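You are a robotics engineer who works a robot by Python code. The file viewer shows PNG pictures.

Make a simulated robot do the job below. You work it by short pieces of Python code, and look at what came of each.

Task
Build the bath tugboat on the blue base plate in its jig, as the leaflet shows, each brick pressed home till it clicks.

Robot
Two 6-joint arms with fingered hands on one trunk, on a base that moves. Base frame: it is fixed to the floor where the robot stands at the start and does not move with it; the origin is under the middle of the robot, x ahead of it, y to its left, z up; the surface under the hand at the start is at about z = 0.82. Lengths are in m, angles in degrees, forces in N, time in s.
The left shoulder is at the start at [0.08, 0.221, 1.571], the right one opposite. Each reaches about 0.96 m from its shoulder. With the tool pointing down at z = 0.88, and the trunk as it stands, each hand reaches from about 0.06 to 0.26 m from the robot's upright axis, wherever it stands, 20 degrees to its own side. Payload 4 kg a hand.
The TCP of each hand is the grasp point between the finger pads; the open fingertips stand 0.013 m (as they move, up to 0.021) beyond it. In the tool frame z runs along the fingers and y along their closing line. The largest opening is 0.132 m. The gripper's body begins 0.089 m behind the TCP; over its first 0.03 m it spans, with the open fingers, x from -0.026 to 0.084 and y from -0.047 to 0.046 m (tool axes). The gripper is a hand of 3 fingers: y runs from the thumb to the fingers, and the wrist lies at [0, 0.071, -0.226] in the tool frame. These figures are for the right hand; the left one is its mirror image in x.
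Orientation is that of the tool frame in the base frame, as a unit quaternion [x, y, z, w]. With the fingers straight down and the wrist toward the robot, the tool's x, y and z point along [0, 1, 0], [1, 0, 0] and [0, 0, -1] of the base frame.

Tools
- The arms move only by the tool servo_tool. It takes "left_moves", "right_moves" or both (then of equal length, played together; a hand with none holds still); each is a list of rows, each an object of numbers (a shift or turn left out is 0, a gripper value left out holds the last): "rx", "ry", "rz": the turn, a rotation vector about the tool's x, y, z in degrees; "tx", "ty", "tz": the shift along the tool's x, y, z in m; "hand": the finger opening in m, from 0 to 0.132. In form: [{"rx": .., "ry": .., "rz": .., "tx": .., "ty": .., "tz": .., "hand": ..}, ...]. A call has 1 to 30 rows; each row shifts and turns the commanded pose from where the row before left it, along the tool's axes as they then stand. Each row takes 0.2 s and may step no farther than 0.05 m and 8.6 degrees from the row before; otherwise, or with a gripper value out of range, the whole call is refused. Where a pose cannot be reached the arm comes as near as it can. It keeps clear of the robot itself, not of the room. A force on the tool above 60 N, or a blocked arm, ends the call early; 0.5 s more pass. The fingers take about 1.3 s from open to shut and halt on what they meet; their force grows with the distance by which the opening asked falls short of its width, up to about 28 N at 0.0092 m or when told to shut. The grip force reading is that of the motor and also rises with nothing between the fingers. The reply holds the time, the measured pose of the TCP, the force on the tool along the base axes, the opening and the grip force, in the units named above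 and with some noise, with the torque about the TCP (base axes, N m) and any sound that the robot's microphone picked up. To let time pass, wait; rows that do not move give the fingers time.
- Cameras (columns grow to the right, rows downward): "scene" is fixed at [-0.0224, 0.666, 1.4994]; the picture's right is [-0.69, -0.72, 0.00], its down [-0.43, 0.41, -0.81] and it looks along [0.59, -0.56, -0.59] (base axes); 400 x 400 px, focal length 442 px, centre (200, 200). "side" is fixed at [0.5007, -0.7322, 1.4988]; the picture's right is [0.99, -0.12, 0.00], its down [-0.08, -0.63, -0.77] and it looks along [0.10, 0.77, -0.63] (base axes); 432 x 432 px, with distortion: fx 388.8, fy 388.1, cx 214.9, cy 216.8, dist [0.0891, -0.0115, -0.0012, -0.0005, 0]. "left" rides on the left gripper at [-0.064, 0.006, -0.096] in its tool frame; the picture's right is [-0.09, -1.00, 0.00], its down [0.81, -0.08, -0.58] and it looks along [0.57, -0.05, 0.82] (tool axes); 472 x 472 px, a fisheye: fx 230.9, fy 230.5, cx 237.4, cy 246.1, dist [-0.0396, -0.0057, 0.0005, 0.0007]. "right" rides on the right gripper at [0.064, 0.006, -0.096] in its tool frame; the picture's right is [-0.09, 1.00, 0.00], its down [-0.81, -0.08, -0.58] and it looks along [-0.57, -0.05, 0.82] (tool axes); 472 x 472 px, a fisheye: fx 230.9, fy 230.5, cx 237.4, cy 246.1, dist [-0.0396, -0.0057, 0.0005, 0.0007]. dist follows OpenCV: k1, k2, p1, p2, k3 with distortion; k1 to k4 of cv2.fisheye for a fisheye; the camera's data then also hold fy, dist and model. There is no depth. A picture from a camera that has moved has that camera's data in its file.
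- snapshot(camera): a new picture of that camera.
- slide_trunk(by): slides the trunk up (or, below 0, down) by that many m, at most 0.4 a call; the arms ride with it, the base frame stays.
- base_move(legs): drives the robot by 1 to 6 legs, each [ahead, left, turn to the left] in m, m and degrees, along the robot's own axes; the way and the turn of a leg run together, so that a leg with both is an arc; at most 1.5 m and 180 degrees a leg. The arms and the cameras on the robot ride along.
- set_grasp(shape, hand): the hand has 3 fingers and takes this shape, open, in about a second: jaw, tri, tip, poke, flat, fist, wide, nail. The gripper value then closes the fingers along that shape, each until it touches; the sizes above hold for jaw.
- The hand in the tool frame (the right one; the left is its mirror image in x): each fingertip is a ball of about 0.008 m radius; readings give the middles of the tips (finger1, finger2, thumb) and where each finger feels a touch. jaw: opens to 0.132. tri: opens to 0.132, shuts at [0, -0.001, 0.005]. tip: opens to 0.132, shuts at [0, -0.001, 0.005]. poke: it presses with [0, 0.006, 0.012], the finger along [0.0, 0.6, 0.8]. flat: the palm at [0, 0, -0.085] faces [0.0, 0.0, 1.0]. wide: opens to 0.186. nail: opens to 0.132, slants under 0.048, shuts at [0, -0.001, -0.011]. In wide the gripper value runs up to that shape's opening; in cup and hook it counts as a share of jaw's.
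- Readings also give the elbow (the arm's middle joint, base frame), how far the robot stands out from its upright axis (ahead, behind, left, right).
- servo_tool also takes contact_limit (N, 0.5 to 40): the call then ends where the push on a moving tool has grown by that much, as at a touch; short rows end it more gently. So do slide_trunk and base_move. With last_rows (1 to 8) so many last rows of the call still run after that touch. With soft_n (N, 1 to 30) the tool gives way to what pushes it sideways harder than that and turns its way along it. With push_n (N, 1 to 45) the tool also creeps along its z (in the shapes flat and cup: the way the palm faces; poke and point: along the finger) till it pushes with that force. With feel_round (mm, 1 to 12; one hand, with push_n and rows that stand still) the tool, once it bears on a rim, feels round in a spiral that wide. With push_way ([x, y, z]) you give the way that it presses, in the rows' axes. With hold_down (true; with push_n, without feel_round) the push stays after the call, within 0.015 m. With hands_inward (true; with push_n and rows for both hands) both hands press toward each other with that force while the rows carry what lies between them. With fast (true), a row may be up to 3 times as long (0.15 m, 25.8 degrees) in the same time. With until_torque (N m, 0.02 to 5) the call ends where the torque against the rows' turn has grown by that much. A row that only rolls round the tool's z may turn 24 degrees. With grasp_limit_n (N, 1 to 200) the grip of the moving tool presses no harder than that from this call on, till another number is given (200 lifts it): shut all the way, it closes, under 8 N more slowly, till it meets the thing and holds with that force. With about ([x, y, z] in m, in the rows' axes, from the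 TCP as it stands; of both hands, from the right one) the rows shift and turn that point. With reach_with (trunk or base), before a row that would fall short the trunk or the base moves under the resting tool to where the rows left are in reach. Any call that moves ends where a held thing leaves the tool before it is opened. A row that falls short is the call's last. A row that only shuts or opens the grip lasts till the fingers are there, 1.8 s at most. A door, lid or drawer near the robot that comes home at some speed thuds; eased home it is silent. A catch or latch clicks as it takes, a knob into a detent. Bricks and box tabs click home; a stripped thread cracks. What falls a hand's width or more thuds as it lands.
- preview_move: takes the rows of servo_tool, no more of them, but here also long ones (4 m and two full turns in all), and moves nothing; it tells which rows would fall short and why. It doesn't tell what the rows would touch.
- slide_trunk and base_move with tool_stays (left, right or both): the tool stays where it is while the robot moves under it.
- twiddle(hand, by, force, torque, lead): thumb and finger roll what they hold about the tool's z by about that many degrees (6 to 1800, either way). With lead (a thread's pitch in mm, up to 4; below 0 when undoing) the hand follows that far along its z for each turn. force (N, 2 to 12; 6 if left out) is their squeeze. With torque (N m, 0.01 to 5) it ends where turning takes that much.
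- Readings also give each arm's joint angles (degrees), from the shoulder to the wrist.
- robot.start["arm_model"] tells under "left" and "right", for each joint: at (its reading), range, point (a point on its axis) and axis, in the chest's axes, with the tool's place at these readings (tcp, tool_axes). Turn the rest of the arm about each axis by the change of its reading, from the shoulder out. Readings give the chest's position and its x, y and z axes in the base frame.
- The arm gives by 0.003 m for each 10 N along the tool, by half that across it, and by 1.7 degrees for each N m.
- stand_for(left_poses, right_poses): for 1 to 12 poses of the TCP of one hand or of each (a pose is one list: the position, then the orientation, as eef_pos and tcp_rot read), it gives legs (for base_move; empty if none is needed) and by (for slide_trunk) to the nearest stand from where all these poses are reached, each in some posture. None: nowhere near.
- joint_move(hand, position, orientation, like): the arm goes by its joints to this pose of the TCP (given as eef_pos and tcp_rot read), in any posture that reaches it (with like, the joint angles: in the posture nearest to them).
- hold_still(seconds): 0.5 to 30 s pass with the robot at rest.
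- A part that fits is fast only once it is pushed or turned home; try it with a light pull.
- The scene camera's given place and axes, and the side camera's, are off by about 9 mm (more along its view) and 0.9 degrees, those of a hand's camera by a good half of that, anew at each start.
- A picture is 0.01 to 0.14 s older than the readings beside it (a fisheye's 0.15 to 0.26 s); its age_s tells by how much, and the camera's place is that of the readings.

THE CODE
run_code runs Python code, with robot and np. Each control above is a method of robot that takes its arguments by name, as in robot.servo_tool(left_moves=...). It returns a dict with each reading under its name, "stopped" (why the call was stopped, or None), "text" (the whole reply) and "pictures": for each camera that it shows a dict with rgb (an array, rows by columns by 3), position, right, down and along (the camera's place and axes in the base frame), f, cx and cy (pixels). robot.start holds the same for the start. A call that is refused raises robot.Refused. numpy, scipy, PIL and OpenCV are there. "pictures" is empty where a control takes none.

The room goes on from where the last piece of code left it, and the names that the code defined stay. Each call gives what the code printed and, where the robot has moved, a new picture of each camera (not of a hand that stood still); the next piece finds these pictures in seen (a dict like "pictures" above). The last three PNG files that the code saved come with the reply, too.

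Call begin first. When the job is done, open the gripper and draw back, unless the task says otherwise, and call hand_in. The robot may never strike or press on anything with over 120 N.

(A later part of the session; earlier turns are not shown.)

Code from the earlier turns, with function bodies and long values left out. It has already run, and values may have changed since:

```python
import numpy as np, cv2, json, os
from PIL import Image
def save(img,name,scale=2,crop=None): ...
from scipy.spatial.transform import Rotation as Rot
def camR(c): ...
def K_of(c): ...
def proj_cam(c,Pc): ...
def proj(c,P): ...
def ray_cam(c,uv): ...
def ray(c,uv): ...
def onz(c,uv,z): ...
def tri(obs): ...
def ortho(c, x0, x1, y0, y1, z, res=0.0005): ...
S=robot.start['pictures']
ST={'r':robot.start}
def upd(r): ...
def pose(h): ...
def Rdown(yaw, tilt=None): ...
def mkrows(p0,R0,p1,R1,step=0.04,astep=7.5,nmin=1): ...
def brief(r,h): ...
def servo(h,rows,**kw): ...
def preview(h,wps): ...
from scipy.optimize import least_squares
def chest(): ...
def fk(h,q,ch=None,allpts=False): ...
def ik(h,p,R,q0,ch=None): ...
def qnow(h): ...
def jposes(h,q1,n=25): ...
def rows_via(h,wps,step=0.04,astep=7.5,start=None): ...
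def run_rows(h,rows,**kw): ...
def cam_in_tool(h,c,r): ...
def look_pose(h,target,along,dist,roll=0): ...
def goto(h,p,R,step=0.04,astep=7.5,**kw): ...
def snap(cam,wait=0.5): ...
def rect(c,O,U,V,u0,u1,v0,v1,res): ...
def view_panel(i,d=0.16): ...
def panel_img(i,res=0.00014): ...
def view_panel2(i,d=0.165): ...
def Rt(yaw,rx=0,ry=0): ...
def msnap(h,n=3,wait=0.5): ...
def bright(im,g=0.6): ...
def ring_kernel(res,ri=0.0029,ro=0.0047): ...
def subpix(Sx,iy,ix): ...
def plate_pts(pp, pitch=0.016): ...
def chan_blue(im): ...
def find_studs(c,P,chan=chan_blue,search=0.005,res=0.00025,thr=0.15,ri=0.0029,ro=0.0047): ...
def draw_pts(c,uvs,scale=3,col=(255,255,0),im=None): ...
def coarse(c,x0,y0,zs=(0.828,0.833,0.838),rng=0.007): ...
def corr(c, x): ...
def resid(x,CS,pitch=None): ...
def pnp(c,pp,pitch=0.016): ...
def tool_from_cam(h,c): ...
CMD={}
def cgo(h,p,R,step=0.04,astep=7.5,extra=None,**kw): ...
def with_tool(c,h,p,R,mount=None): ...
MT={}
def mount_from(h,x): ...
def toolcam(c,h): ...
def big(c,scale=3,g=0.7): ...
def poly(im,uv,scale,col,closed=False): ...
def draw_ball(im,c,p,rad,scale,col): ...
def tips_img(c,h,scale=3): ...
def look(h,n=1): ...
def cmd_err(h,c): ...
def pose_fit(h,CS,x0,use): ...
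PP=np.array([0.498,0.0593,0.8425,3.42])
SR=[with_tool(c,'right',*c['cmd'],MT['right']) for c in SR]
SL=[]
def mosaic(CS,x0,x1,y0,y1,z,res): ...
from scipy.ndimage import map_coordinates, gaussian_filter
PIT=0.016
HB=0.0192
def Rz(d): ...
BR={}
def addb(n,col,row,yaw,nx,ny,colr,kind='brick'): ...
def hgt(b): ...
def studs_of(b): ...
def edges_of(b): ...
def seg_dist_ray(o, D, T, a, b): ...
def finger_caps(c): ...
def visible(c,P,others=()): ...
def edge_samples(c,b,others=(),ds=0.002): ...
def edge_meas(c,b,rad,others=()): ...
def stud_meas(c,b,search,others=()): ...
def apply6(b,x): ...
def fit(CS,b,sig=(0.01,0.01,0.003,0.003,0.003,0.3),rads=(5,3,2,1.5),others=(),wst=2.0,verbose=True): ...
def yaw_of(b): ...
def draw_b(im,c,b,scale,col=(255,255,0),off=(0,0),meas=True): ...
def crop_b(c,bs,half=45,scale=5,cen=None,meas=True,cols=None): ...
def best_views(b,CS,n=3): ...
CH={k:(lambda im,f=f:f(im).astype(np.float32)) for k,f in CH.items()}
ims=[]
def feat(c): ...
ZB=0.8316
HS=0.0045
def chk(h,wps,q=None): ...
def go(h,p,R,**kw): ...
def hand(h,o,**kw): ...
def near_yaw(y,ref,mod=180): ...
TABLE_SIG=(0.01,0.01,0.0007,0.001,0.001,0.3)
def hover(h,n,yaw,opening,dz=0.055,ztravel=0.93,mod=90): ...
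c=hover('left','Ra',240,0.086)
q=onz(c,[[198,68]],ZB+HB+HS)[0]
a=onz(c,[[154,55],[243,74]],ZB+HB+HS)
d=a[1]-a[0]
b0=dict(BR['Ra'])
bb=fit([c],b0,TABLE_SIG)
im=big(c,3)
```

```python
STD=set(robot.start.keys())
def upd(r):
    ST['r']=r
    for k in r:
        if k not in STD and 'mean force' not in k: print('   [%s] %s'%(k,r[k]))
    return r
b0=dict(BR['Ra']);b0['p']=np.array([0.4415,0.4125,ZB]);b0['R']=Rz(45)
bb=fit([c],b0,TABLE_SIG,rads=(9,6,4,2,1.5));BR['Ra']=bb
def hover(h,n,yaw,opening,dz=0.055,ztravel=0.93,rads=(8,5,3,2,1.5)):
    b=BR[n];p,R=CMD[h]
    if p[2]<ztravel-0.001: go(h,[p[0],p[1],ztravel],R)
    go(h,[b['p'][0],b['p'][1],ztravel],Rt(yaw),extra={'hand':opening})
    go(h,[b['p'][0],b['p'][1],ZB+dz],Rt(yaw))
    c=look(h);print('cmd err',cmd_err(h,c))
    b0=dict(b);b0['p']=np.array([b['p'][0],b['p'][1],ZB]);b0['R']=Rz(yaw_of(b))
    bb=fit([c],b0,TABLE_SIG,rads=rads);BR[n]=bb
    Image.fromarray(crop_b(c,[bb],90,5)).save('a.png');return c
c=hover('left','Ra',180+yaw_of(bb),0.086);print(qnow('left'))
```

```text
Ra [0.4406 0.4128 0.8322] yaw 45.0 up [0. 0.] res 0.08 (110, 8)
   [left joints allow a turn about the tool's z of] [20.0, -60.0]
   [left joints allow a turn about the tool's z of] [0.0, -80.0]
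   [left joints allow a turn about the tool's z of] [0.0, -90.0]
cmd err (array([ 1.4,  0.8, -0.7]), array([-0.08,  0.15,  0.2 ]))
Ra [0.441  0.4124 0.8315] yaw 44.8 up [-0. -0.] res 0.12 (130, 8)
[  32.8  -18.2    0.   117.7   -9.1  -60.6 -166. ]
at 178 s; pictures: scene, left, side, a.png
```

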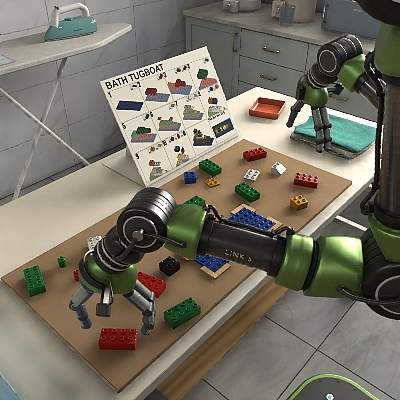

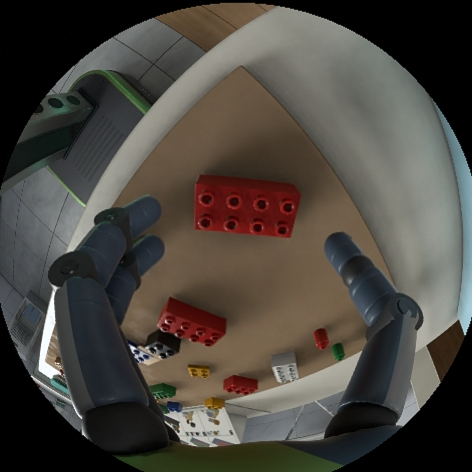

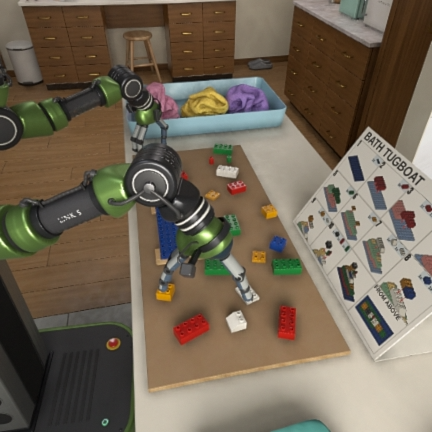

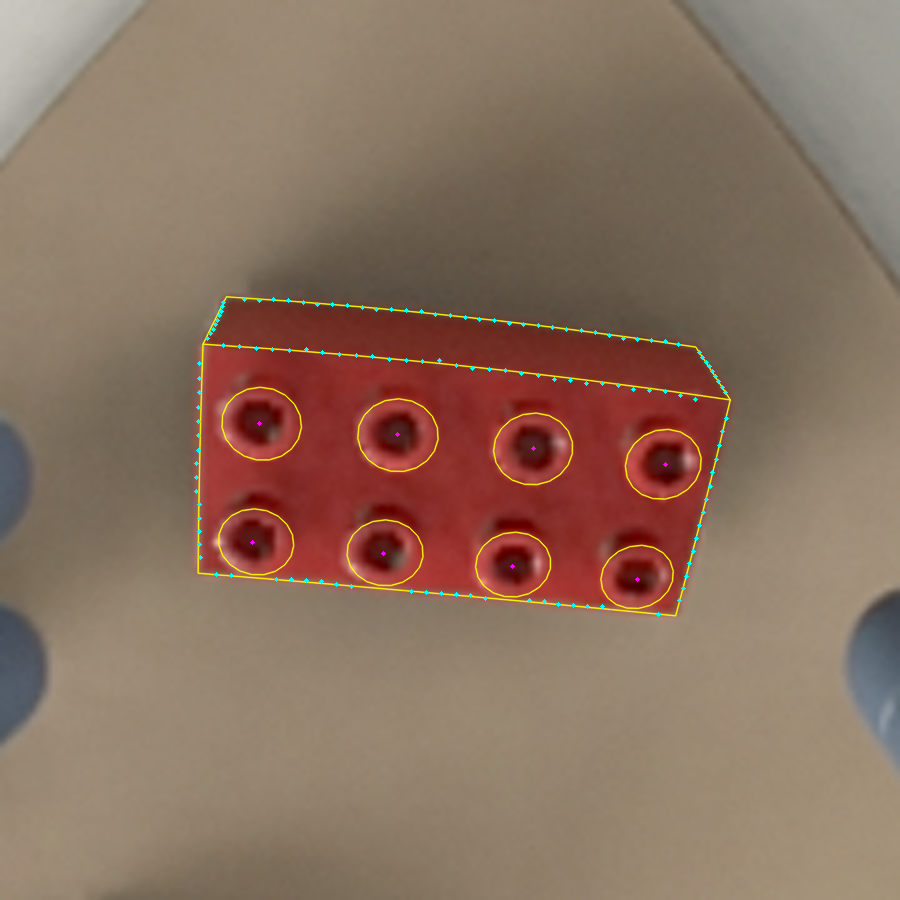

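```python
def upd(r):
    ST['r']=r
    for k in r:
        if k not in STD and 'mean force' not in k and 'joints allow' not in k: print('   [%s] %s'%(k,r[k]))
    return r
def to_tool(h,b):
    p,R=CMD[h];d=dict(b);d['p']=R.T@(b['p']-p);d['R']=R.T@b['R'];d.pop('M',None);return d
def from_tool(h,b,pose_=None):
    p,R=pose_ or CMD[h];d=dict(b);d['p']=p+R@b['p'];d['R']=R@b['R'];d.pop('M',None);return d
def tool_yaw(h): R=CMD[h][1];return np.degrees(np.arctan2(R[1,1],R[0,1]))%360
def down_to(h,n,gz=0.019,off=(0,0)):
    b=BR[n];yaw=near_yaw(yaw_of(b),tool_yaw(h),90) if b['kind']!='round' else tool_yaw(h)
    xy=b['p'][:2]+(Rt(yaw)@np.array([off[0],off[1],0]))[:2]
    go(h,[xy[0],xy[1],CMD[h][0][2]],Rt(yaw))
    r=go(h,[xy[0],xy[1],b['p'][2]+gz],Rt(yaw),step=0.008);brief(r,h)
    c=look(h);bb=fit([c],b,TABLE_SIG,rads=(4,2,1.5));BR[n]=bb;t=to_tool(h,bb);print('in tool mm',t['p']*1000)
    return c
c=down_to('left','Ra');a=crop_b(c,[BR['Ra']],110,4)
r=servo('left',[{'hand':0.070}]);r=servo('left',[{'hand':0.056}]);brief(r,'left');print(r['left_fingertips'])
c=look('left');bb=fit([c],BR['Ra'],(0.003,0.003,0.002,0.03,0.03,0.05),rads=(4,2,1.5));print(to_tool('left',bb)['p']*1000);print(ST['r']['text'][:700])
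Image.fromarray(np.hstack([a,crop_b(c,[bb],110,4)])).save('a.png')
```

```text
t=179.5 left p=[0.4417 0.4127 0.8499] yaw=-134.8 z=[-0.0026 -0.0011 -1.    ] F=[-0.6, 0.4, 0.7] T=[-0.03, 0.03, 0.0] open=0.086 g=0.1 stop=None
Ra [0.4414 0.4121 0.8317] yaw 44.4 up [-0. -0.] res 0.13 (111, 8)
in tool mm [ 0.5186 -0.0683 18.7489]
   [left_touch] [[-0.0125, 0.0325, 0.005], [0.0117, 0.0334, 0.005], [-0.0001, -0.0307, 0.0042]]
t=182.5 left p=[0.442  0.4124 0.8532] yaw=-134.9 z=[-0.0045 -0.0003 -1.    ] F=[-0.9, -0.6, 6.1] T=[-0.04, 0.05, -0.02] open=0.0561 g=1.5 stop=None
[[-0.0115, 0.0368, 0.0046], [0.0123, 0.0375, 0.0061], [-0.0002, -0.0363, 0.0039]]
Ra [0.4401 0.411  0.8296] yaw 44.8 up [-0.4  0.1] res 0.13 (83, 8)
[ 0.3917  1.6163 20.8759]
time: 183.0
left_eef_pos: [0.442, 0.4124, 0.8529]
left_tcp_rot: [0.924, -0.382, -0.002, 0.001]
left_force: [-1.0, -0.4, 6.8]
left_mean force: [-0.82, -0.74, 5.88]
left_torque: [-0.03, 0.04, -0.05]
left_opening: 0.0571
left_grip_force: 3.1
left_shape: jaw
left_fingertips: [[-0.0115, 0.0368, 0.0046], [0.0126, 0.038, 0.006], [0.0, -0.0366, 0.0043]]
left_joint angles: [32.8, -18.2, 0.0, 111.9, -9.6, -55.0, -164.9]
left_elbow: [0.0982, 0.1766, 1.095]
right_eef_pos: [0.5432, -0.2706, 0.9688]
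right_tcp_rot: [-0.577, 0.817, 0.001, 0.001]
right_force: [-0.2, 0.4, 0.1]
right_mean force: [0.18, 0.1, -0.26]
right_torque: [0.01, 0.02, 0.0]
right_opening: 0.132
right_grip_force: 0.1
right_shape: jaw
right
at 183 s; pictures: scene, left, side, a.png
```

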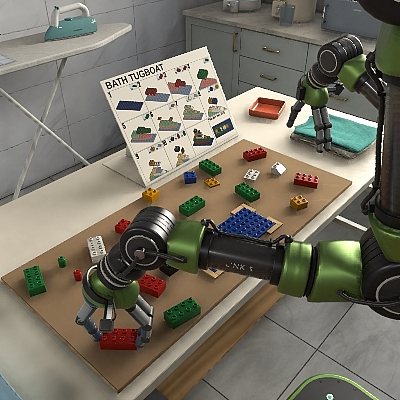

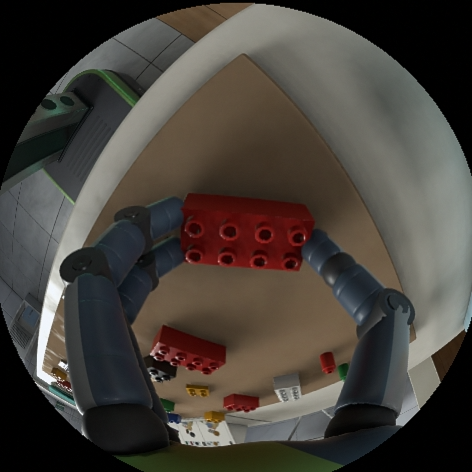

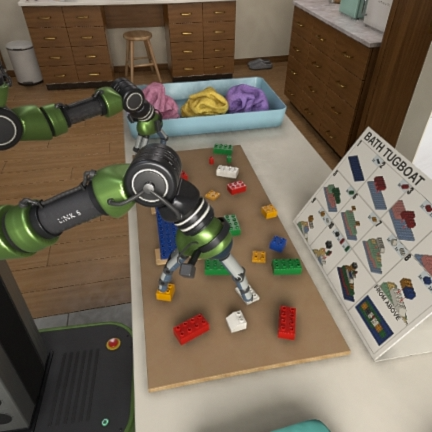

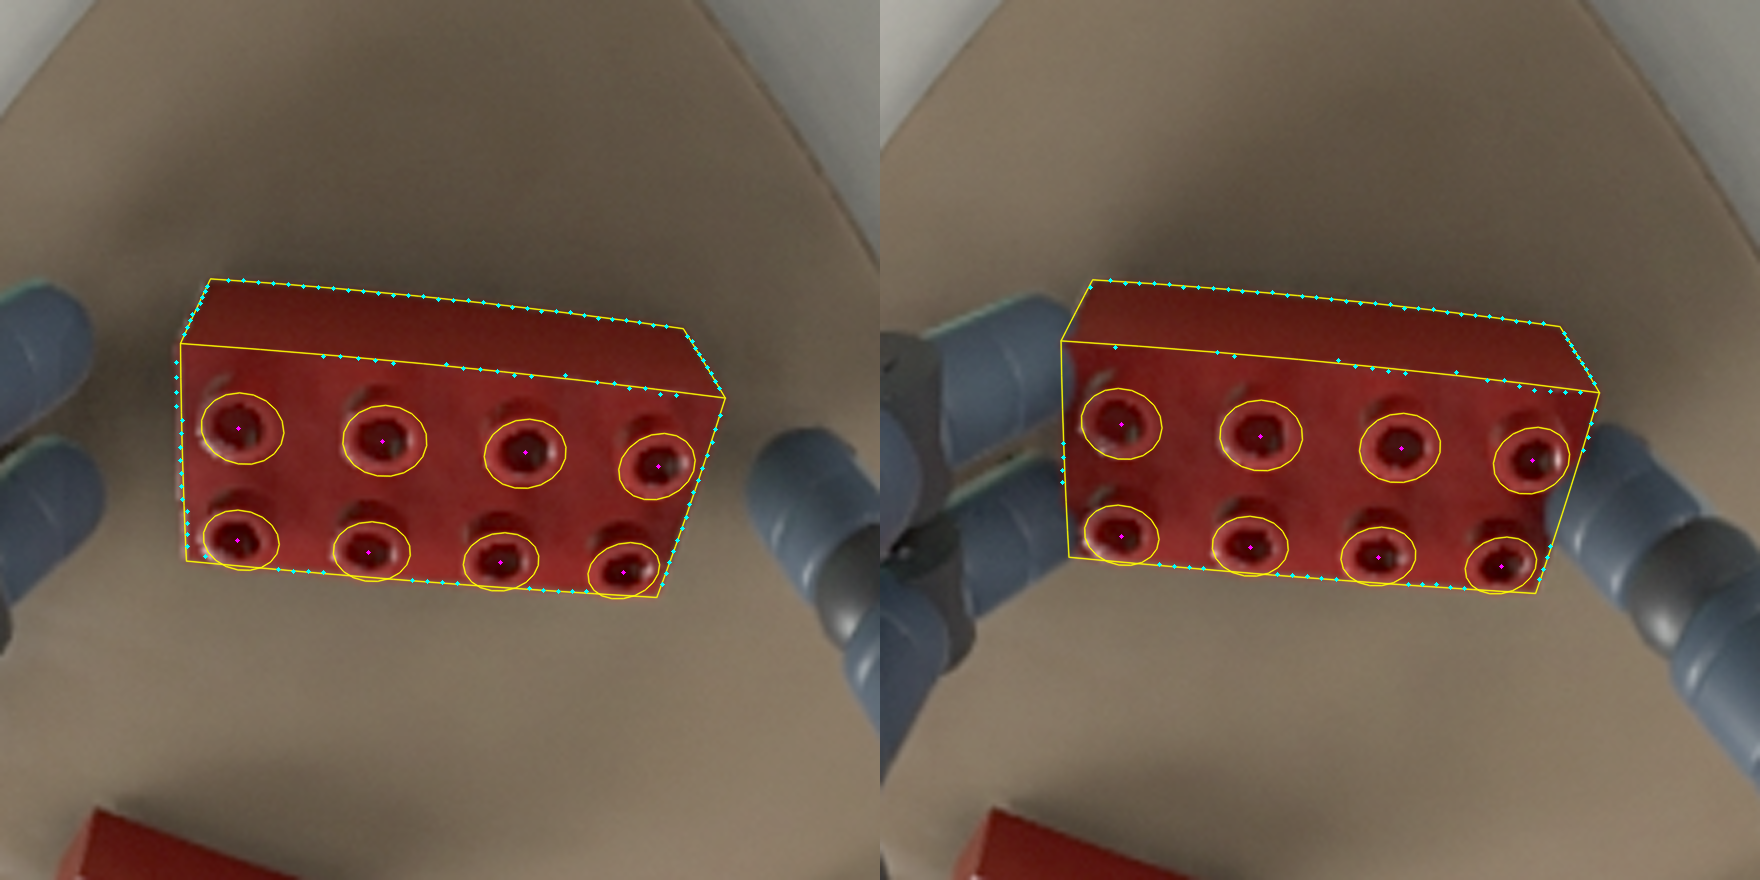

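```python
r=servo('left',[{'hand':0.0}],grasp_limit_n=15);brief(r,'left');print(r['left_fingertips'])
c=look('left');bb=fit([c],bb,(0.003,0.003,0.002,0.03,0.03,0.05),rads=(4,2,1.5));print(to_tool('left',bb)['p']*1000);brief(ST['r'],'left');print(ST['r']['left_mean force'])
Image.fromarray(crop_b(c,[bb],110,4)).save('a.png')
```

```text
[left_touch] [[-0.0118, 0.0325, 0.0049], [0.0118, 0.0333, 0.0051], [0.0005, -0.03, 0.0029]]
t=184.1 left p=[0.4412 0.412  0.8517] yaw=-135.2 z=[-0.0052 -0.0022 -1.    ] F=[-0.6, -0.9, 2.3] T=[-0.08, 0.11, -0.02] open=0.054 g=15.2 stop=None
[[-0.0117, 0.0362, 0.0055], [0.0122, 0.0362, 0.0052], [0.0004, -0.0344, 0.0023]]
Ra [0.44   0.4108 0.8313] yaw 44.7 up [-1.  -0.4] res 0.13 (78, 8)
[ 0.4331  1.8255 19.1704]
t=184.6 left p=[0.4414 0.4117 0.852 ] yaw=-135.3 z=[-0.0071 -0.0014 -1.    ] F=[-2.3, -1.3, 3.2] T=[-0.17, 0.14, -0.02] open=0.0539 g=14.8 stop=None
[-1.5, -1.47, 2.84]
at 185 s; pictures: scene, left, side, a.png
```

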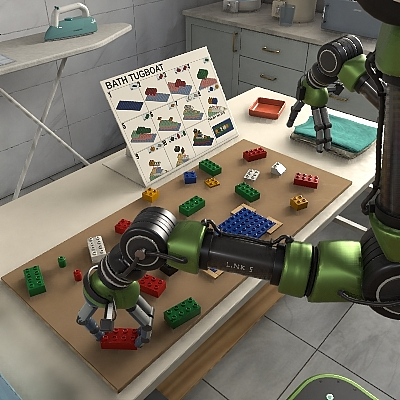

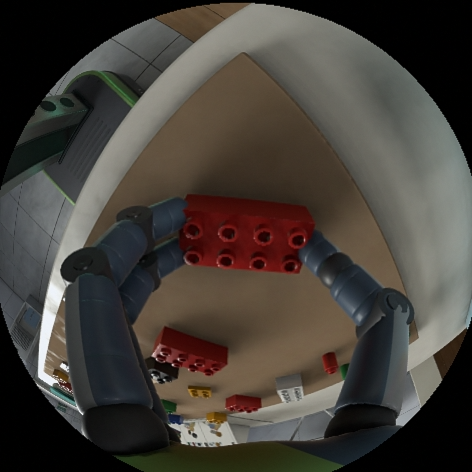

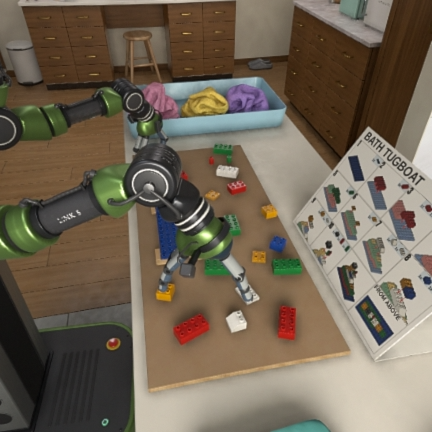

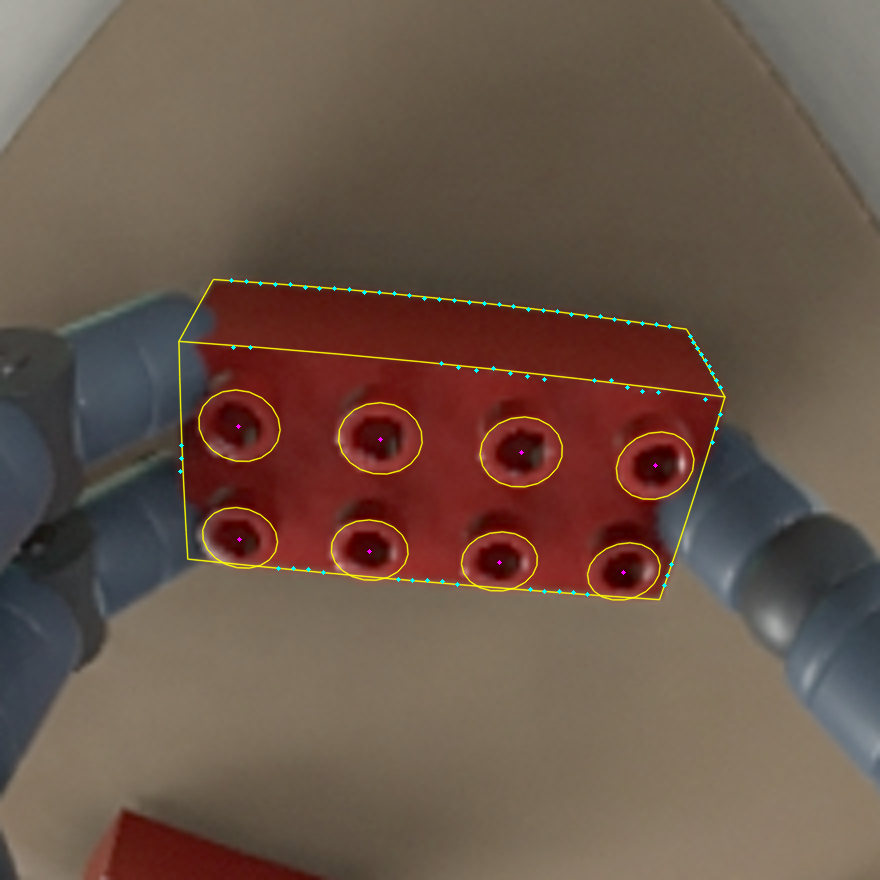

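```python
HELD={}
INHAND_SIG=(0.003,0.003,0.003,0.06,0.06,0.06)
def inhand(h,c=None,rads=(4,2,1.5),show=True,others=()):
    if c is None: c=look(h)
    bb=fit([c],from_tool(h,HELD[h],c['cmd']),INHAND_SIG,rads=rads,verbose=False,others=others)
    p,R=c['cmd'];t=dict(bb);t['p']=R.T@(bb['p']-p);t['R']=R.T@bb['R'];t.pop('M');HELD[h]=t
    if show: print('in hand',t['n'],'mm',np.round(t['p']*1000,1),'up',np.round(np.degrees(t['R'][:2,2]),1),'yaw %.1f'%yaw_of(t),'res %.2f'%bb['res'],bb['nm'],'open',ST['r'][h+'_opening'],'g',ST['r'][h+'_grip_force'])
    return c,bb
HELD['left']=to_tool('left',bb)
p,R=CMD['left'];r=go('left',p+[0,0,0.03],R,step=0.008);brief(r,'left')
c,bb=inhand('left')
upd(robot.hold_still(seconds=3))
c,bb=inhand('left');print(ST['r']['left_fingertips'])
Image.fromarray(crop_b(c,[bb],110,4)).save('a.png')
```

```text
[left_touch] [[-0.0128, 0.0329, 0.0047], [0.0124, 0.0331, 0.0047], [0.0005, -0.0307, 0.0027]]
t=185.9 left p=[0.4418 0.413  0.8794] yaw=-135.3 z=[-0.0029  0.0034 -1.    ] F=[0.3, -0.7, 0.0] T=[-0.01, -0.02, -0.01] open=0.0534 g=15.2 stop=None
   [left_touch] [[-0.0122, 0.033, 0.0049], [0.0126, 0.0331, 0.0049], [-0.0001, -0.0313, 0.0026]]
in hand Ra mm [ 0.7  1.6 19.2] up [-0.6  1.1] yaw -90.0 res 0.14 (82, 7) open 0.0534 g 15.2
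   [left_touch] [[-0.0128, 0.0332, 0.0058], [0.012, 0.0325, 0.0055], [0.0007, -0.0311, 0.0036]]
   [left_touch] [[-0.0127, 0.0335, 0.0046], [0.0126, 0.0323, 0.0045], [0.0004, -0.0313, 0.0026]]
in hand Ra mm [ 0.6  1.6 19.2] up [-0.6  1.1] yaw -90.0 res 0.13 (81, 7) open 0.0534 g 15.1
[[-0.011, 0.0351, 0.0044], [0.0118, 0.0348, 0.0051], [0.0004, -0.0332, 0.0028]]
at 190 s; pictures: scene, left, side, a.png
```

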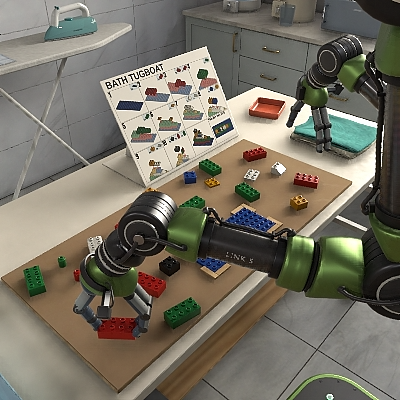

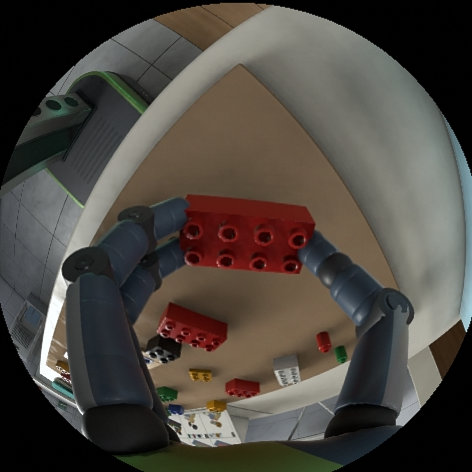

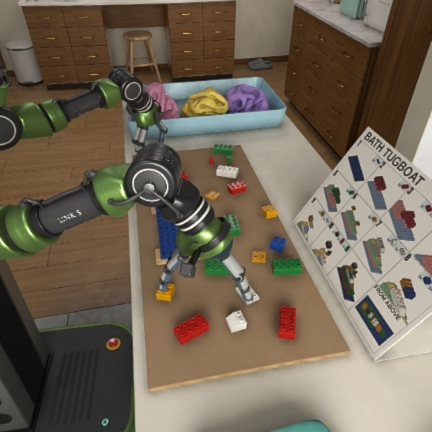

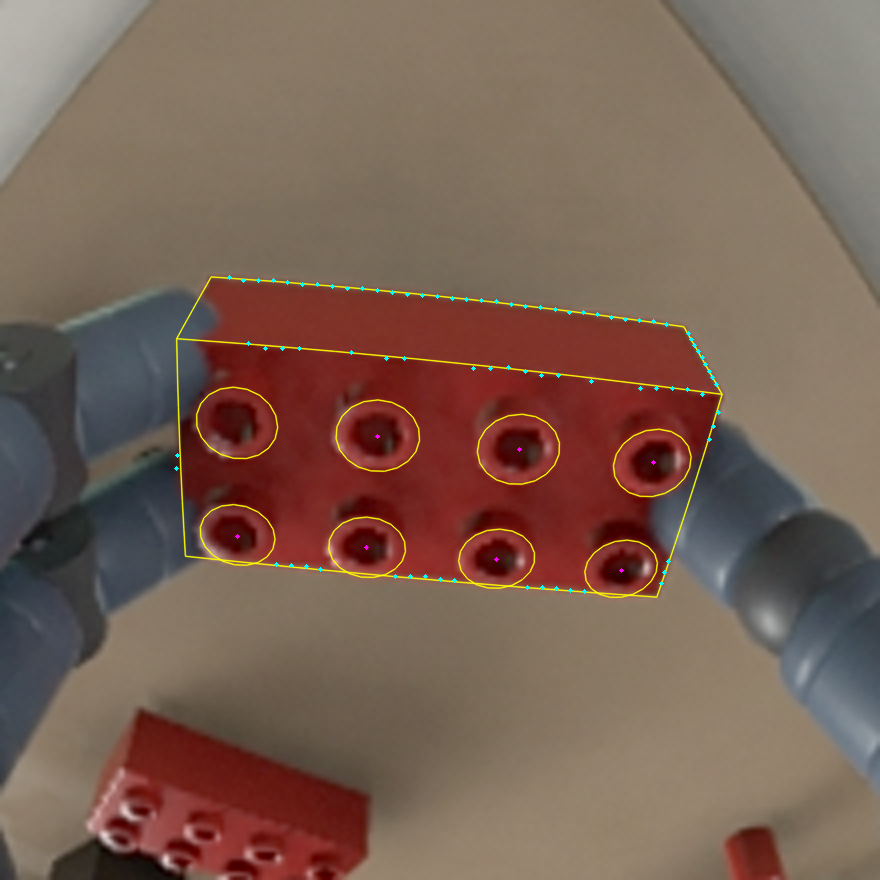

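```python
def upd(r):
    ST['r']=r
    for k in r:
        if k not in STD and 'mean force' not in k and 'joints allow' not in k and '_touch' not in k: print('   [%s] %s'%(k,r[k]))
    return r
r=servo('left',[{'hand':0.0},{},{},{}],grasp_limit_n=9);brief(r,'left')
c,bb=inhand('left');print(ST['r']['left_fingertips'],ST['r'].get('left_touch'))
ZP=PP[2]-HS
def slot(i,j,z,yaw):
    # i,j: stud coordinates of the part's centre; z above the plate's top; yaw relative to the j axis
    a=np.radians(PP[3]);ej=np.array([np.cos(a),np.sin(a),0]);ei=np.array([np.sin(a),-np.cos(a),0])
    return np.array([PP[0],PP[1],ZP+z])+(i-6.5)*PIT*ei+(j-2.5)*PIT*ej,Rz(PP[3]+yaw)
EI=np.array([np.sin(np.radians(PP[3])),-np.cos(np.radians(PP[3])),0]);EJ=np.array([np.cos(np.radians(PP[3])),np.sin(np.radians(PP[3])),0]);EZ=np.array([0,0,1.])
def tool_for(h,bp,bR):
    t=HELD[h];R=bR@t['R'].T;return bp-R@t['p'],R
p,R=CMD['left'];go('left',[p[0],p[1],0.92],R)
TG=slot(1.5,2.5,0,0)
p,R=tool_for('left',TG[0]+[0,0,0.05],TG[1]);print(p,R)
go('left',[0.48,0.25,0.92],Rt(205));go('left',p,R)
p,R=tool_for('left',TG[0]+[0,0,0.02],TG[1]);go('left',p,R,step=0.015)
c,bb=inhand('left');print(cmd_err('left',c))
Image.fromarray(crop_b(c,[bb],150,3)).save('a.png')
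```

```text
t=191.0 left p=[0.4419 0.4129 0.8794] yaw=-135.3 z=[-0.0011  0.0026 -1.    ] F=[-1.1, -0.3, 0.2] T=[0.04, 0.0, -0.01] open=0.0523 g=9.9 stop=None
in hand Ra mm [ 0.6  1.3 19.9] up [-0.3  0.9] yaw -90.1 res 0.11 (86, 7) open 0.0525 g 9.2
[[-0.011, 0.0351, 0.0044], [0.0118, 0.0348, 0.0051], [-0.0003, -0.0335, 0.0043]] [[-0.0124, 0.0334, 0.0056], [0.0127, 0.0329, 0.0059], [-0.0006, -0.0308, 0.0035]]
[0.4948 0.1398 0.9078] [[ 0.0583 -0.9982 -0.0165]
 [-0.9983 -0.0584  0.0041]
 [-0.0051  0.0162 -0.9999]]
in hand Ra mm [ 0.2  1.5 19.1] up [-0.4  0.6] yaw -89.9 res 0.17 (87, 7) open 0.0525 g 8.9
(array([ 1.4,  0.1, -1. ]), array([-0.1 ,  0.1 ,  0.11]))
at 197 s; pictures: scene, left, side, a.png
```

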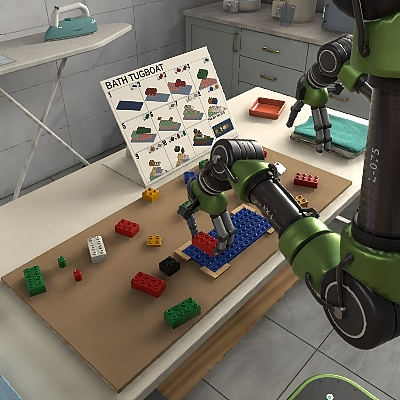

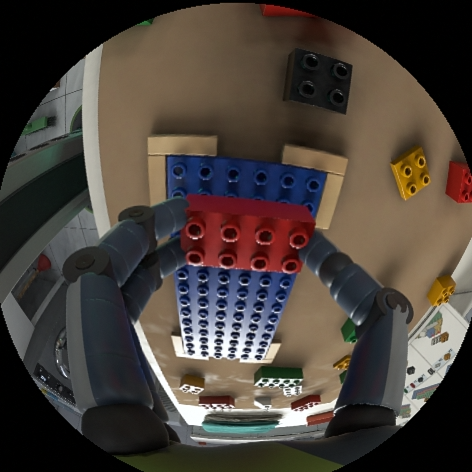

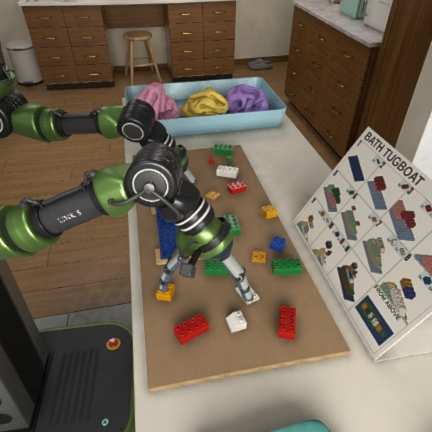

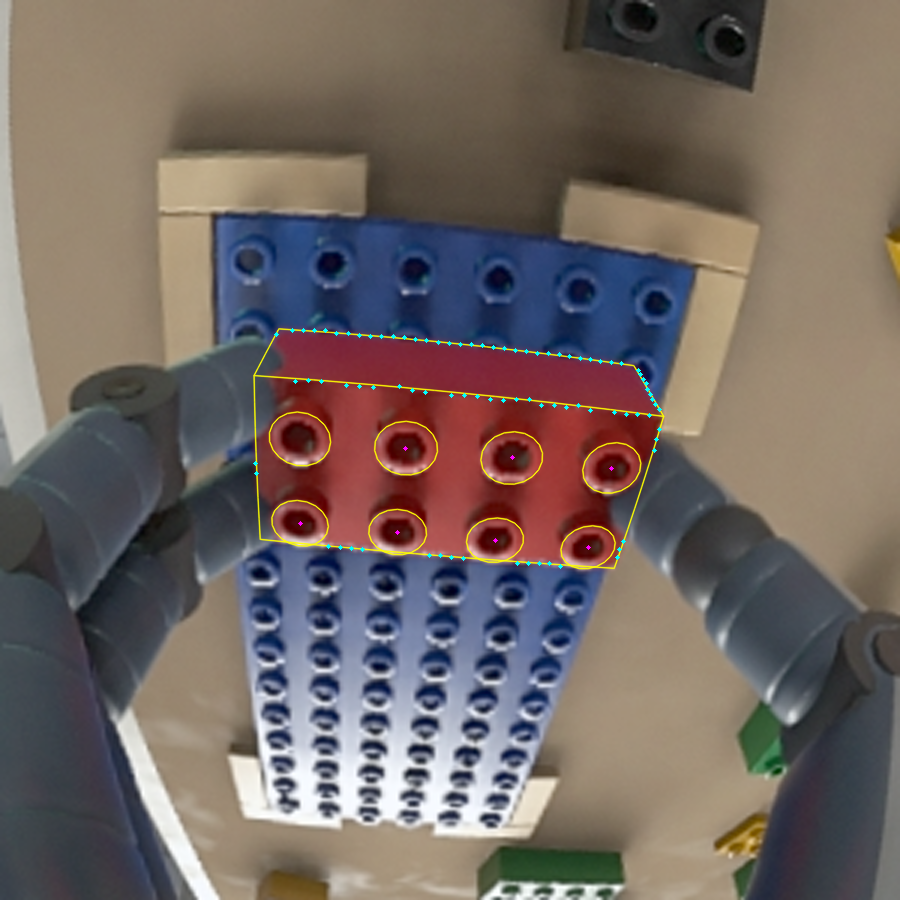

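```python
PLACED=[]
def xf(x,cen,P): return cen+(P-cen)@Rot.from_rotvec(x[3:6]).as_matrix().T+x[:3]
def xf_b(x,cen,b):
    d=dict(b);d['p']=xf(x,cen,b['p']);d['R']=Rot.from_rotvec(x[3:6]).as_matrix()@b['R'];d.pop('M',None);return d
def locate(c,cen,occ=(),sig=(0.0012,0.0012,0.0008,0.003,0.003,0.005),rads=(4,2,1.5),verbose=False):
    x=np.zeros(6);sig=np.array(sig);P0=plate_pts(PP)
    for rad in rads:
        pl=[xf_b(x,cen,b) for b in PLACED];P=xf(x,cen,P0);allb=pl+list(occ)
        v=c['position']-P;cosv=v[:,2]/np.linalg.norm(v,axis=1);ok=(cosv>0.66)&(np.linalg.norm(P-cen,axis=1)<0.13)
        for d in ([.005,0,0],[-.005,0,0],[0,.005,0],[0,-.005,0]): ok&=visible(c,P+d,allb)
        idx=np.where(ok)[0];f=find_studs(c,P[idx],CH['b'],search=max(0.0012,rad*0.0008),thr=0.2)
        SP=[P0[idx[s[0]]] for s in f];SU=[s[1] for s in f];EP=[];EU=[];EN=[];EW=[]
        for b0,b in zip(PLACED,pl):
            oth=[o for o in allb if o is not b]
            Qs,us=stud_meas(c,b,max(0.0012,rad*0.0008),oth)
            for q,u in zip(Qs,us):
                pw=b0['p']+b0['R']@q;v=c['position']-pw
                if v[2]/np.linalg.norm(v)>0.66 and b['col']!='k': SP.append(pw);SU.append(u)
            Q,uv,n,W=edge_meas(c,b,rad,oth)
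            if len(Q): EP.append(b0['p']+Q@b0['R'].T);EU.append(uv);EN.append(n);EW.append(W)
        SP=np.array(SP).reshape(-1,3);SU=np.array(SU).reshape(-1,2)
        if EP: EP,EU,EN,EW=[np.concatenate(a) for a in (EP,EU,EN,EW)]
        def f(x):
            o=[(proj(c,xf(x,cen,SP))-SU).ravel()*2] if len(SP) else []
            if len(EP): o.append(((proj(c,xf(x,cen,EP))-EU)*EN).sum(1)*EW*0.7)
            o.append(x/sig*0.5);return np.concatenate(o)
        def loss(z):
            k=(0.25*rad)**2;r=np.stack([k*np.log1p(z/k),1/(1+z/k),-1/k/(1+z/k)**2]);r[:,-6:]=np.stack([z[-6:],np.ones(6),np.zeros(6)]);return r
        s=least_squares(f,x,loss=loss,x_scale=[1e-3]*3+[1e-2]*3);x=s.x
    info=dict(SU=SU,EU=EU,ns=len(SP),ne=len(EP),res=float(np.median(np.abs(s.fun[:-6]))) if len(s.fun)>6 else 9)
    if verbose: print('  ref shift mm',np.round(x[:3]*1000,2),'deg',np.round(np.degrees(x[3:]),2),'studs',info['ns'],'edges',info['ne'],'res %.2f'%info['res'])
    return x,info
def rel(bb,tp,tR):
    d=bb['p']-tp;rv=np.degrees(Rot.from_matrix(bb['R']@tR.T).as_rotvec())
    return np.array([d@EI,d@EJ,d[2]])*1000,np.array([rv@EI,rv@EJ,rv[2]])
LAST={}
def measure(h,TG,c=None,img='a.png',half=130,scale=4):
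    c,bb=inhand(h,c,others=PLACED)
    x,info=locate(c,TG[0],[bb],verbose=True)
    tp=xf(x,TG[0],TG[0]);tR=Rot.from_rotvec(x[3:]).as_matrix()@TG[1]
    d,a=rel(bb,tp,tR);print('  part off slot (i,j,z) mm',np.round(d,2),'rot(i,j,z)',np.round(a,2),'F',ST['r'].get(h+'_mean force',ST['r'][h+'_force']))
    LAST.update(c=c,bb=bb,x=x,tp=tp,tR=tR,d=d,a=a)
    if img:
        cen=proj(c,bb['p'])[0];u0,v0=np.clip(np.round(cen).astype(int)-half,0,472-2*half)
        im=crop_b(c,[bb],half,scale,cen=cen);draw_pts(None,info['SU']-[u0,v0],scale,(0,255,0),im)
        if len(info['EU']): draw_pts(None,info['EU']-[u0,v0],scale,(255,128,0),im)
        Image.fromarray(im).save(img)
    return tp,tR
def put_at(h,tp,tR,di=0,dj=0,dz=0,step=0.006,**kw):
    p,R=tool_for(h,tp+di*EI+dj*EJ+dz*EZ,tR);return go(h,p,R,step=step,**kw)
tp,tR=measure('left',TG,c)
put_at('left',tp,tR,dz=0.007)
tp,tR=measure('left',TG)
```

```text
in hand Ra mm [ 0.2  1.5 19.1] up [-0.4  0.6] yaw -89.9 res 0.17 (87, 7) open 0.0525 g 8.9
  ref shift mm [-1.17  0.38  1.53] deg [-0.   -0.03  0.03] studs 17 edges 0 res 0.13
  part off slot (i,j,z) mm [ 0.02  1.03 19.19] rot(i,j,z) [-0.4  -0.13 -0.19] F [-0.27, 0.08, 0.12]
in hand Ra mm [ 0.   1.5 18.9] up [-0.4  0.6] yaw -90.0 res 0.15 (86, 7) open 0.0525 g 9.4
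  ref shift mm [-1.76  0.16  2.  ] deg [-0.1  -0.03  0.26] studs 12 edges 0 res 0.26
  part off slot (i,j,z) mm [-0.34  0.6   6.75] rot(i,j,z) [ 0.07  0.1  -0.16] F [-0.21, -0.02, -0.4]
at 198 s; pictures: scene, left, side, a.png
```

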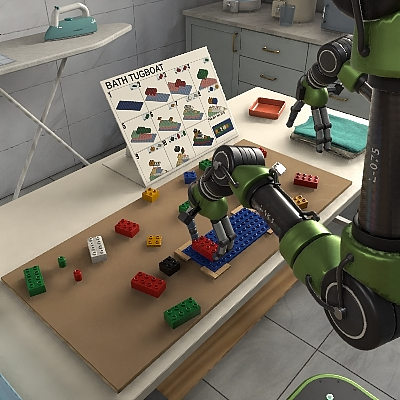

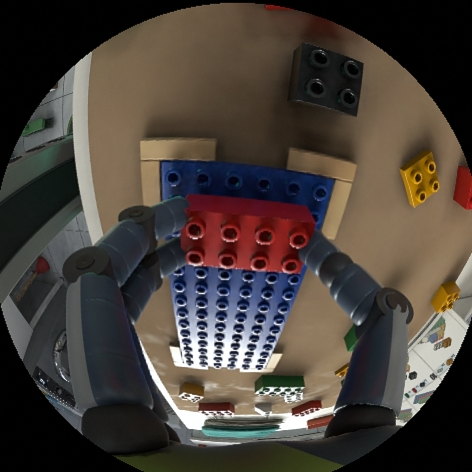

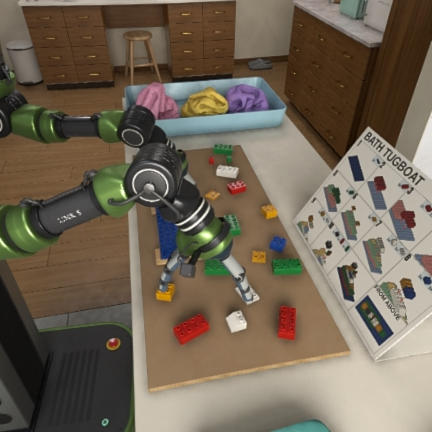

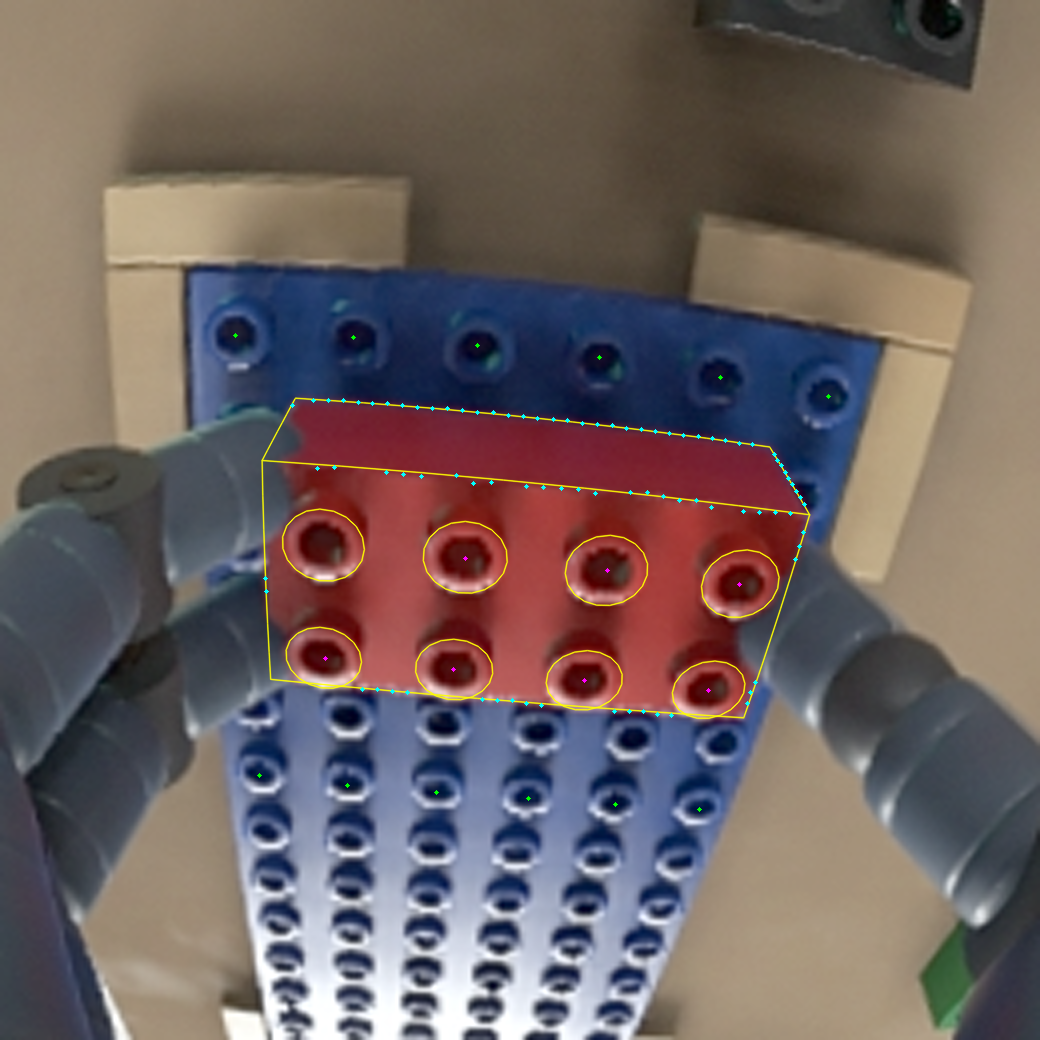

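```python
put_at('left',tp,tR,dz=0.0055)
tp,tR=measure('left',TG,img=None)
for dz in (0.0035,0.002,0.0005):
    r=put_at('left',tp,tR,dz=dz) if dz==0.0035 else go('left',CMD['left'][0]-[0,0,0.0015],CMD['left'][1])
    brief(r,'left');measure('left',TG)
```

```text
in hand Ra mm [ 0.   1.5 18.9] up [-0.4  0.6] yaw -90.0 res 0.15 (88, 7) open 0.0525 g 8.8
  ref shift mm [-1.79  0.14  1.62] deg [-0.11  0.03 -0.13] studs 12 edges 0 res 0.15
  part off slot (i,j,z) mm [-0.02  0.01  5.9 ] rot(i,j,z) [ 0.02 -0.    0.38] F [-0.45, -0.72, -0.41]
t=199.8 left p=[0.4938 0.1397 0.8611] yaw=-176.6 z=[-0.013   0.0095 -0.9999] F=[-0.2, -0.5, 0.2] T=[0.02, -0.02, 0.01] open=0.0525 g=9.3 stop=None
in hand Ra mm [-0.   1.5 18.9] up [-0.4  0.6] yaw -90.0 res 0.14 (86, 7) open 0.0525 g 8.7
  ref shift mm [-1.39  0.15  0.84] deg [-0.1  -0.04 -0.04] studs 16 edges 0 res 0.20
  part off slot (i,j,z) mm [-0.04 -0.37  4.28] rot(i,j,z) [-0.02  0.04 -0.07] F [-0.09, 0.06, -0.07]
t=200.9 left p=[0.4934 0.1396 0.861 ] yaw=-176.8 z=[-0.0144  0.0081 -0.9999] F=[0.4, 0.2, 1.8] T=[0.01, 0.06, 0.02] open=0.0542 g=9.1 stop=None
in hand Ra mm [ 0.4  1.8 20.6] up [-0.5  0.7] yaw -90.3 res 0.11 (89, 6) open 0.0541 g 8.8
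  ref shift mm [-2.19  0.34 -0.72] deg [-0.05 -0.02  0.09] studs 16 edges 0 res 0.19
  part off slot (i,j,z) mm [0.59 0.04 2.61] rot(i,j,z) [ 0.02 -0.11  0.11] F [-0.29, 0.25, 7.04]
t=201.9 left p=[0.4936 0.1392 0.8623] yaw=-176.6 z=[-0.013   0.0095 -0.9999] F=[0.8, 0.5, 3.1] T=[0.01, 0.06, 0.01] open=0.0541 g=8.9 stop=None
in hand Ra mm [ 0.4  1.2 19.6] up [-0.4  0.8] yaw -90.3 res 0.11 (88, 8) open 0.054 g 8.7
  ref shift mm [-1.76  0.47 -0.98] deg [-0.04 -0.07  0.1 ] studs 16 edges 0 res 0.24
  part off slot (i,j,z) mm [0.71 0.18 2.41] rot(i,j,z) [ 0.16 -0.03  0.07] F [-0.26, 0.59, 8.09]
at 202 s; pictures: scene, left, side, a.png
```

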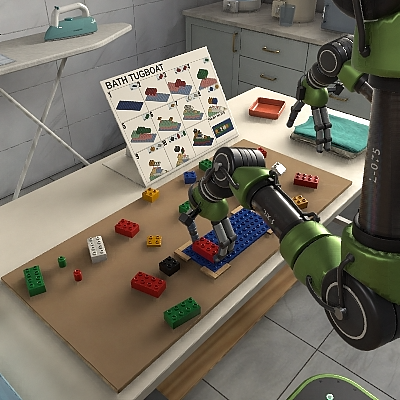

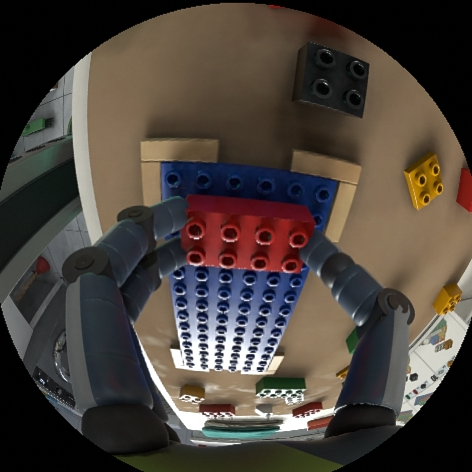

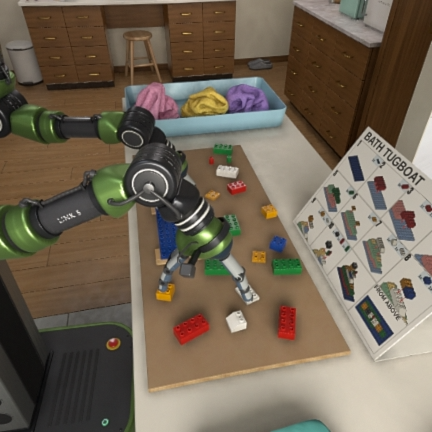

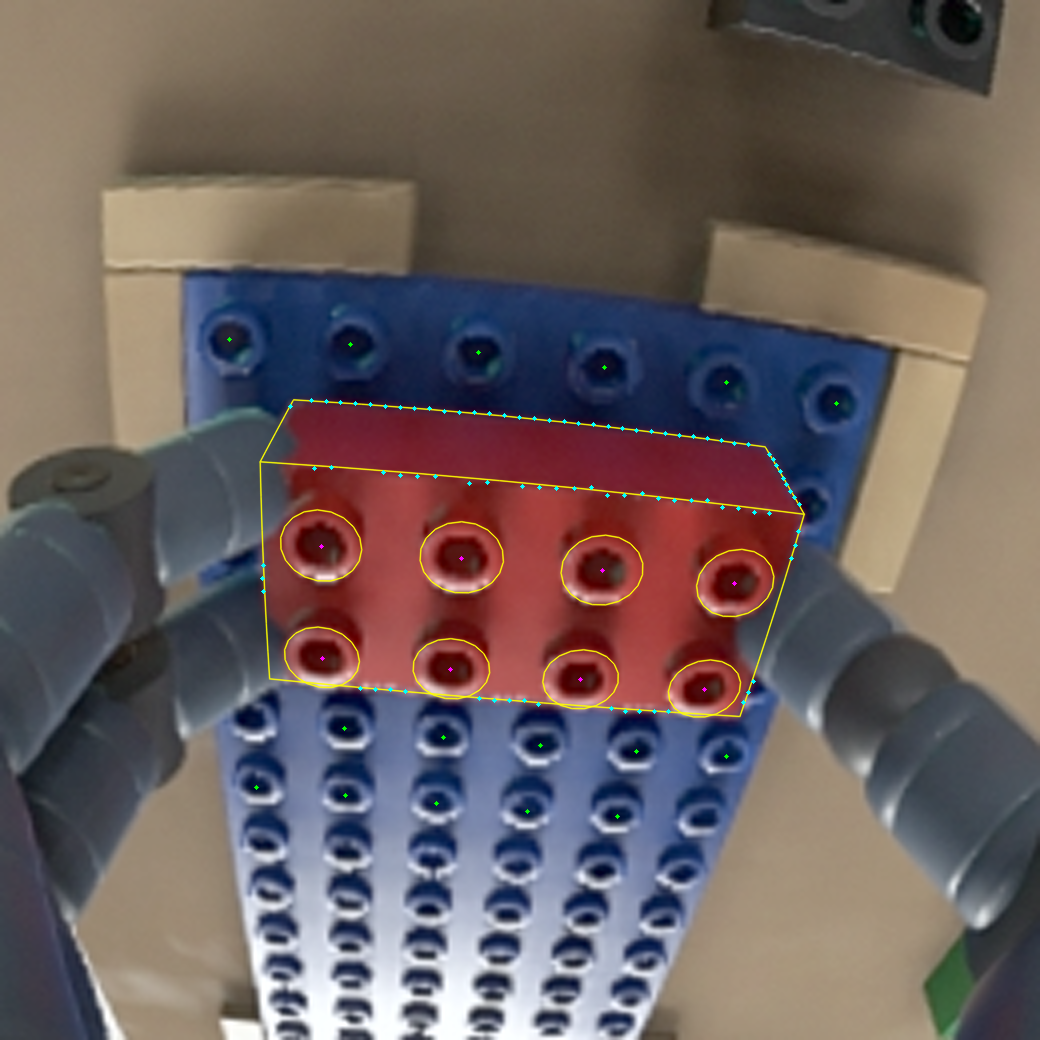

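```python
def resync(h,c=None):
    c=c or msnap(h,1);a=tool_from_cam(h,c)
    CMD[h]=((a[0]+c['tp'])/2,Rot.from_matrix([a[1],c['tR']]).mean().as_matrix());return c
r=servo('left',[{'hand':0.0}]+[{}]*9,push_n=15,grasp_limit_n=15);print(r['text'])
c=msnap('left',1);a=tool_from_cam('left',c);print(a[0],CMD['left'][0])
c['raw']=a;c['cmd']=a;c=with_tool(c,'left',*a,MT['left'])
measure('left',TG,c)
```

```text
time: 204.5
left_eef_pos: [0.4945, 0.1392, 0.8553]
left_tcp_rot: [0.729, -0.685, -0.006, -0.002]
left_force: [-0.3, 2.0, 13.8]
left_mean force: [-0.25, 0.41, 10.74]
left_torque: [0.04, -0.14, 0.1]
left_opening: 0.0532
left_grip_force: 14.7
left_shape: jaw
left_fingertips: [[-0.0116, 0.0361, 0.0041], [0.0118, 0.0351, 0.0046], [-0.0004, -0.0332, 0.0023]]
left_joint angles: [-19.0, -17.3, 0.0, 111.8, -17.2, -58.3, -153.5]
left_elbow: [0.1009, 0.2448, 1.0921]
right_eef_pos: [0.5417, -0.2705, 0.9681]
right_tcp_rot: [-0.577, 0.817, 0.001, 0.001]
right_force: [1.1, 0.3, -0.5]
right_mean force: [0.0, -0.11, -0.1]
right_torque: [0.0, 0.01, 0.02]
right_opening: 0.132
right_grip_force: 0.1
right_shape: jaw
right_fingertips: [[0.0117, 0.0744, 0.0047], [-0.0124, 0.0739, 0.0044], [0.0003, -0.075, 0.0044]]
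right_joint angles: [5.0, -8.8, 0.0, 123.7, -9.4, -76.0, -166.3]
right_elbow: [0.1524, -0.2192, 1.0845]
left joints allow a turn about the tool's z of: [10.0, -90.0]
trunk travel left (down, up): [-0.714, 0.126]
robot x, y, heading: [0.0879, 0.0005, 0.3]
stands out: [0.537, 0.29, 0.311, 0.356]
chest position: [0.0915, -0.0008, 1.4621]
chest axes: [[1.0, 0.0001, -0.0001], [-0.0001, 1.0, 0.0003], [0.0001, -0.0003, 1.0]]
[0.4945 0.1404 0.8549] [0.4931 0.1393 0.859 ]
in hand Ra mm [ 0.2  2.  21.7] up [-0.5  1.3] yaw -88.8 res 0.21 (24, 0) open 0.0532 g 15.2
  ref shift mm [-0.96  1.02  0.2 ] deg [-0.01  0.03  0.2 ] studs 13 edges 0 res 0.13
  part off slot (i,j,z) mm [-0.07  0.09 -4.99] rot(i,j,z) [ 0.96  0.16 -1.32] F [-0.23, 1.13, 14.63]
at 205 s; pictures: scene, left, side, a.png
```

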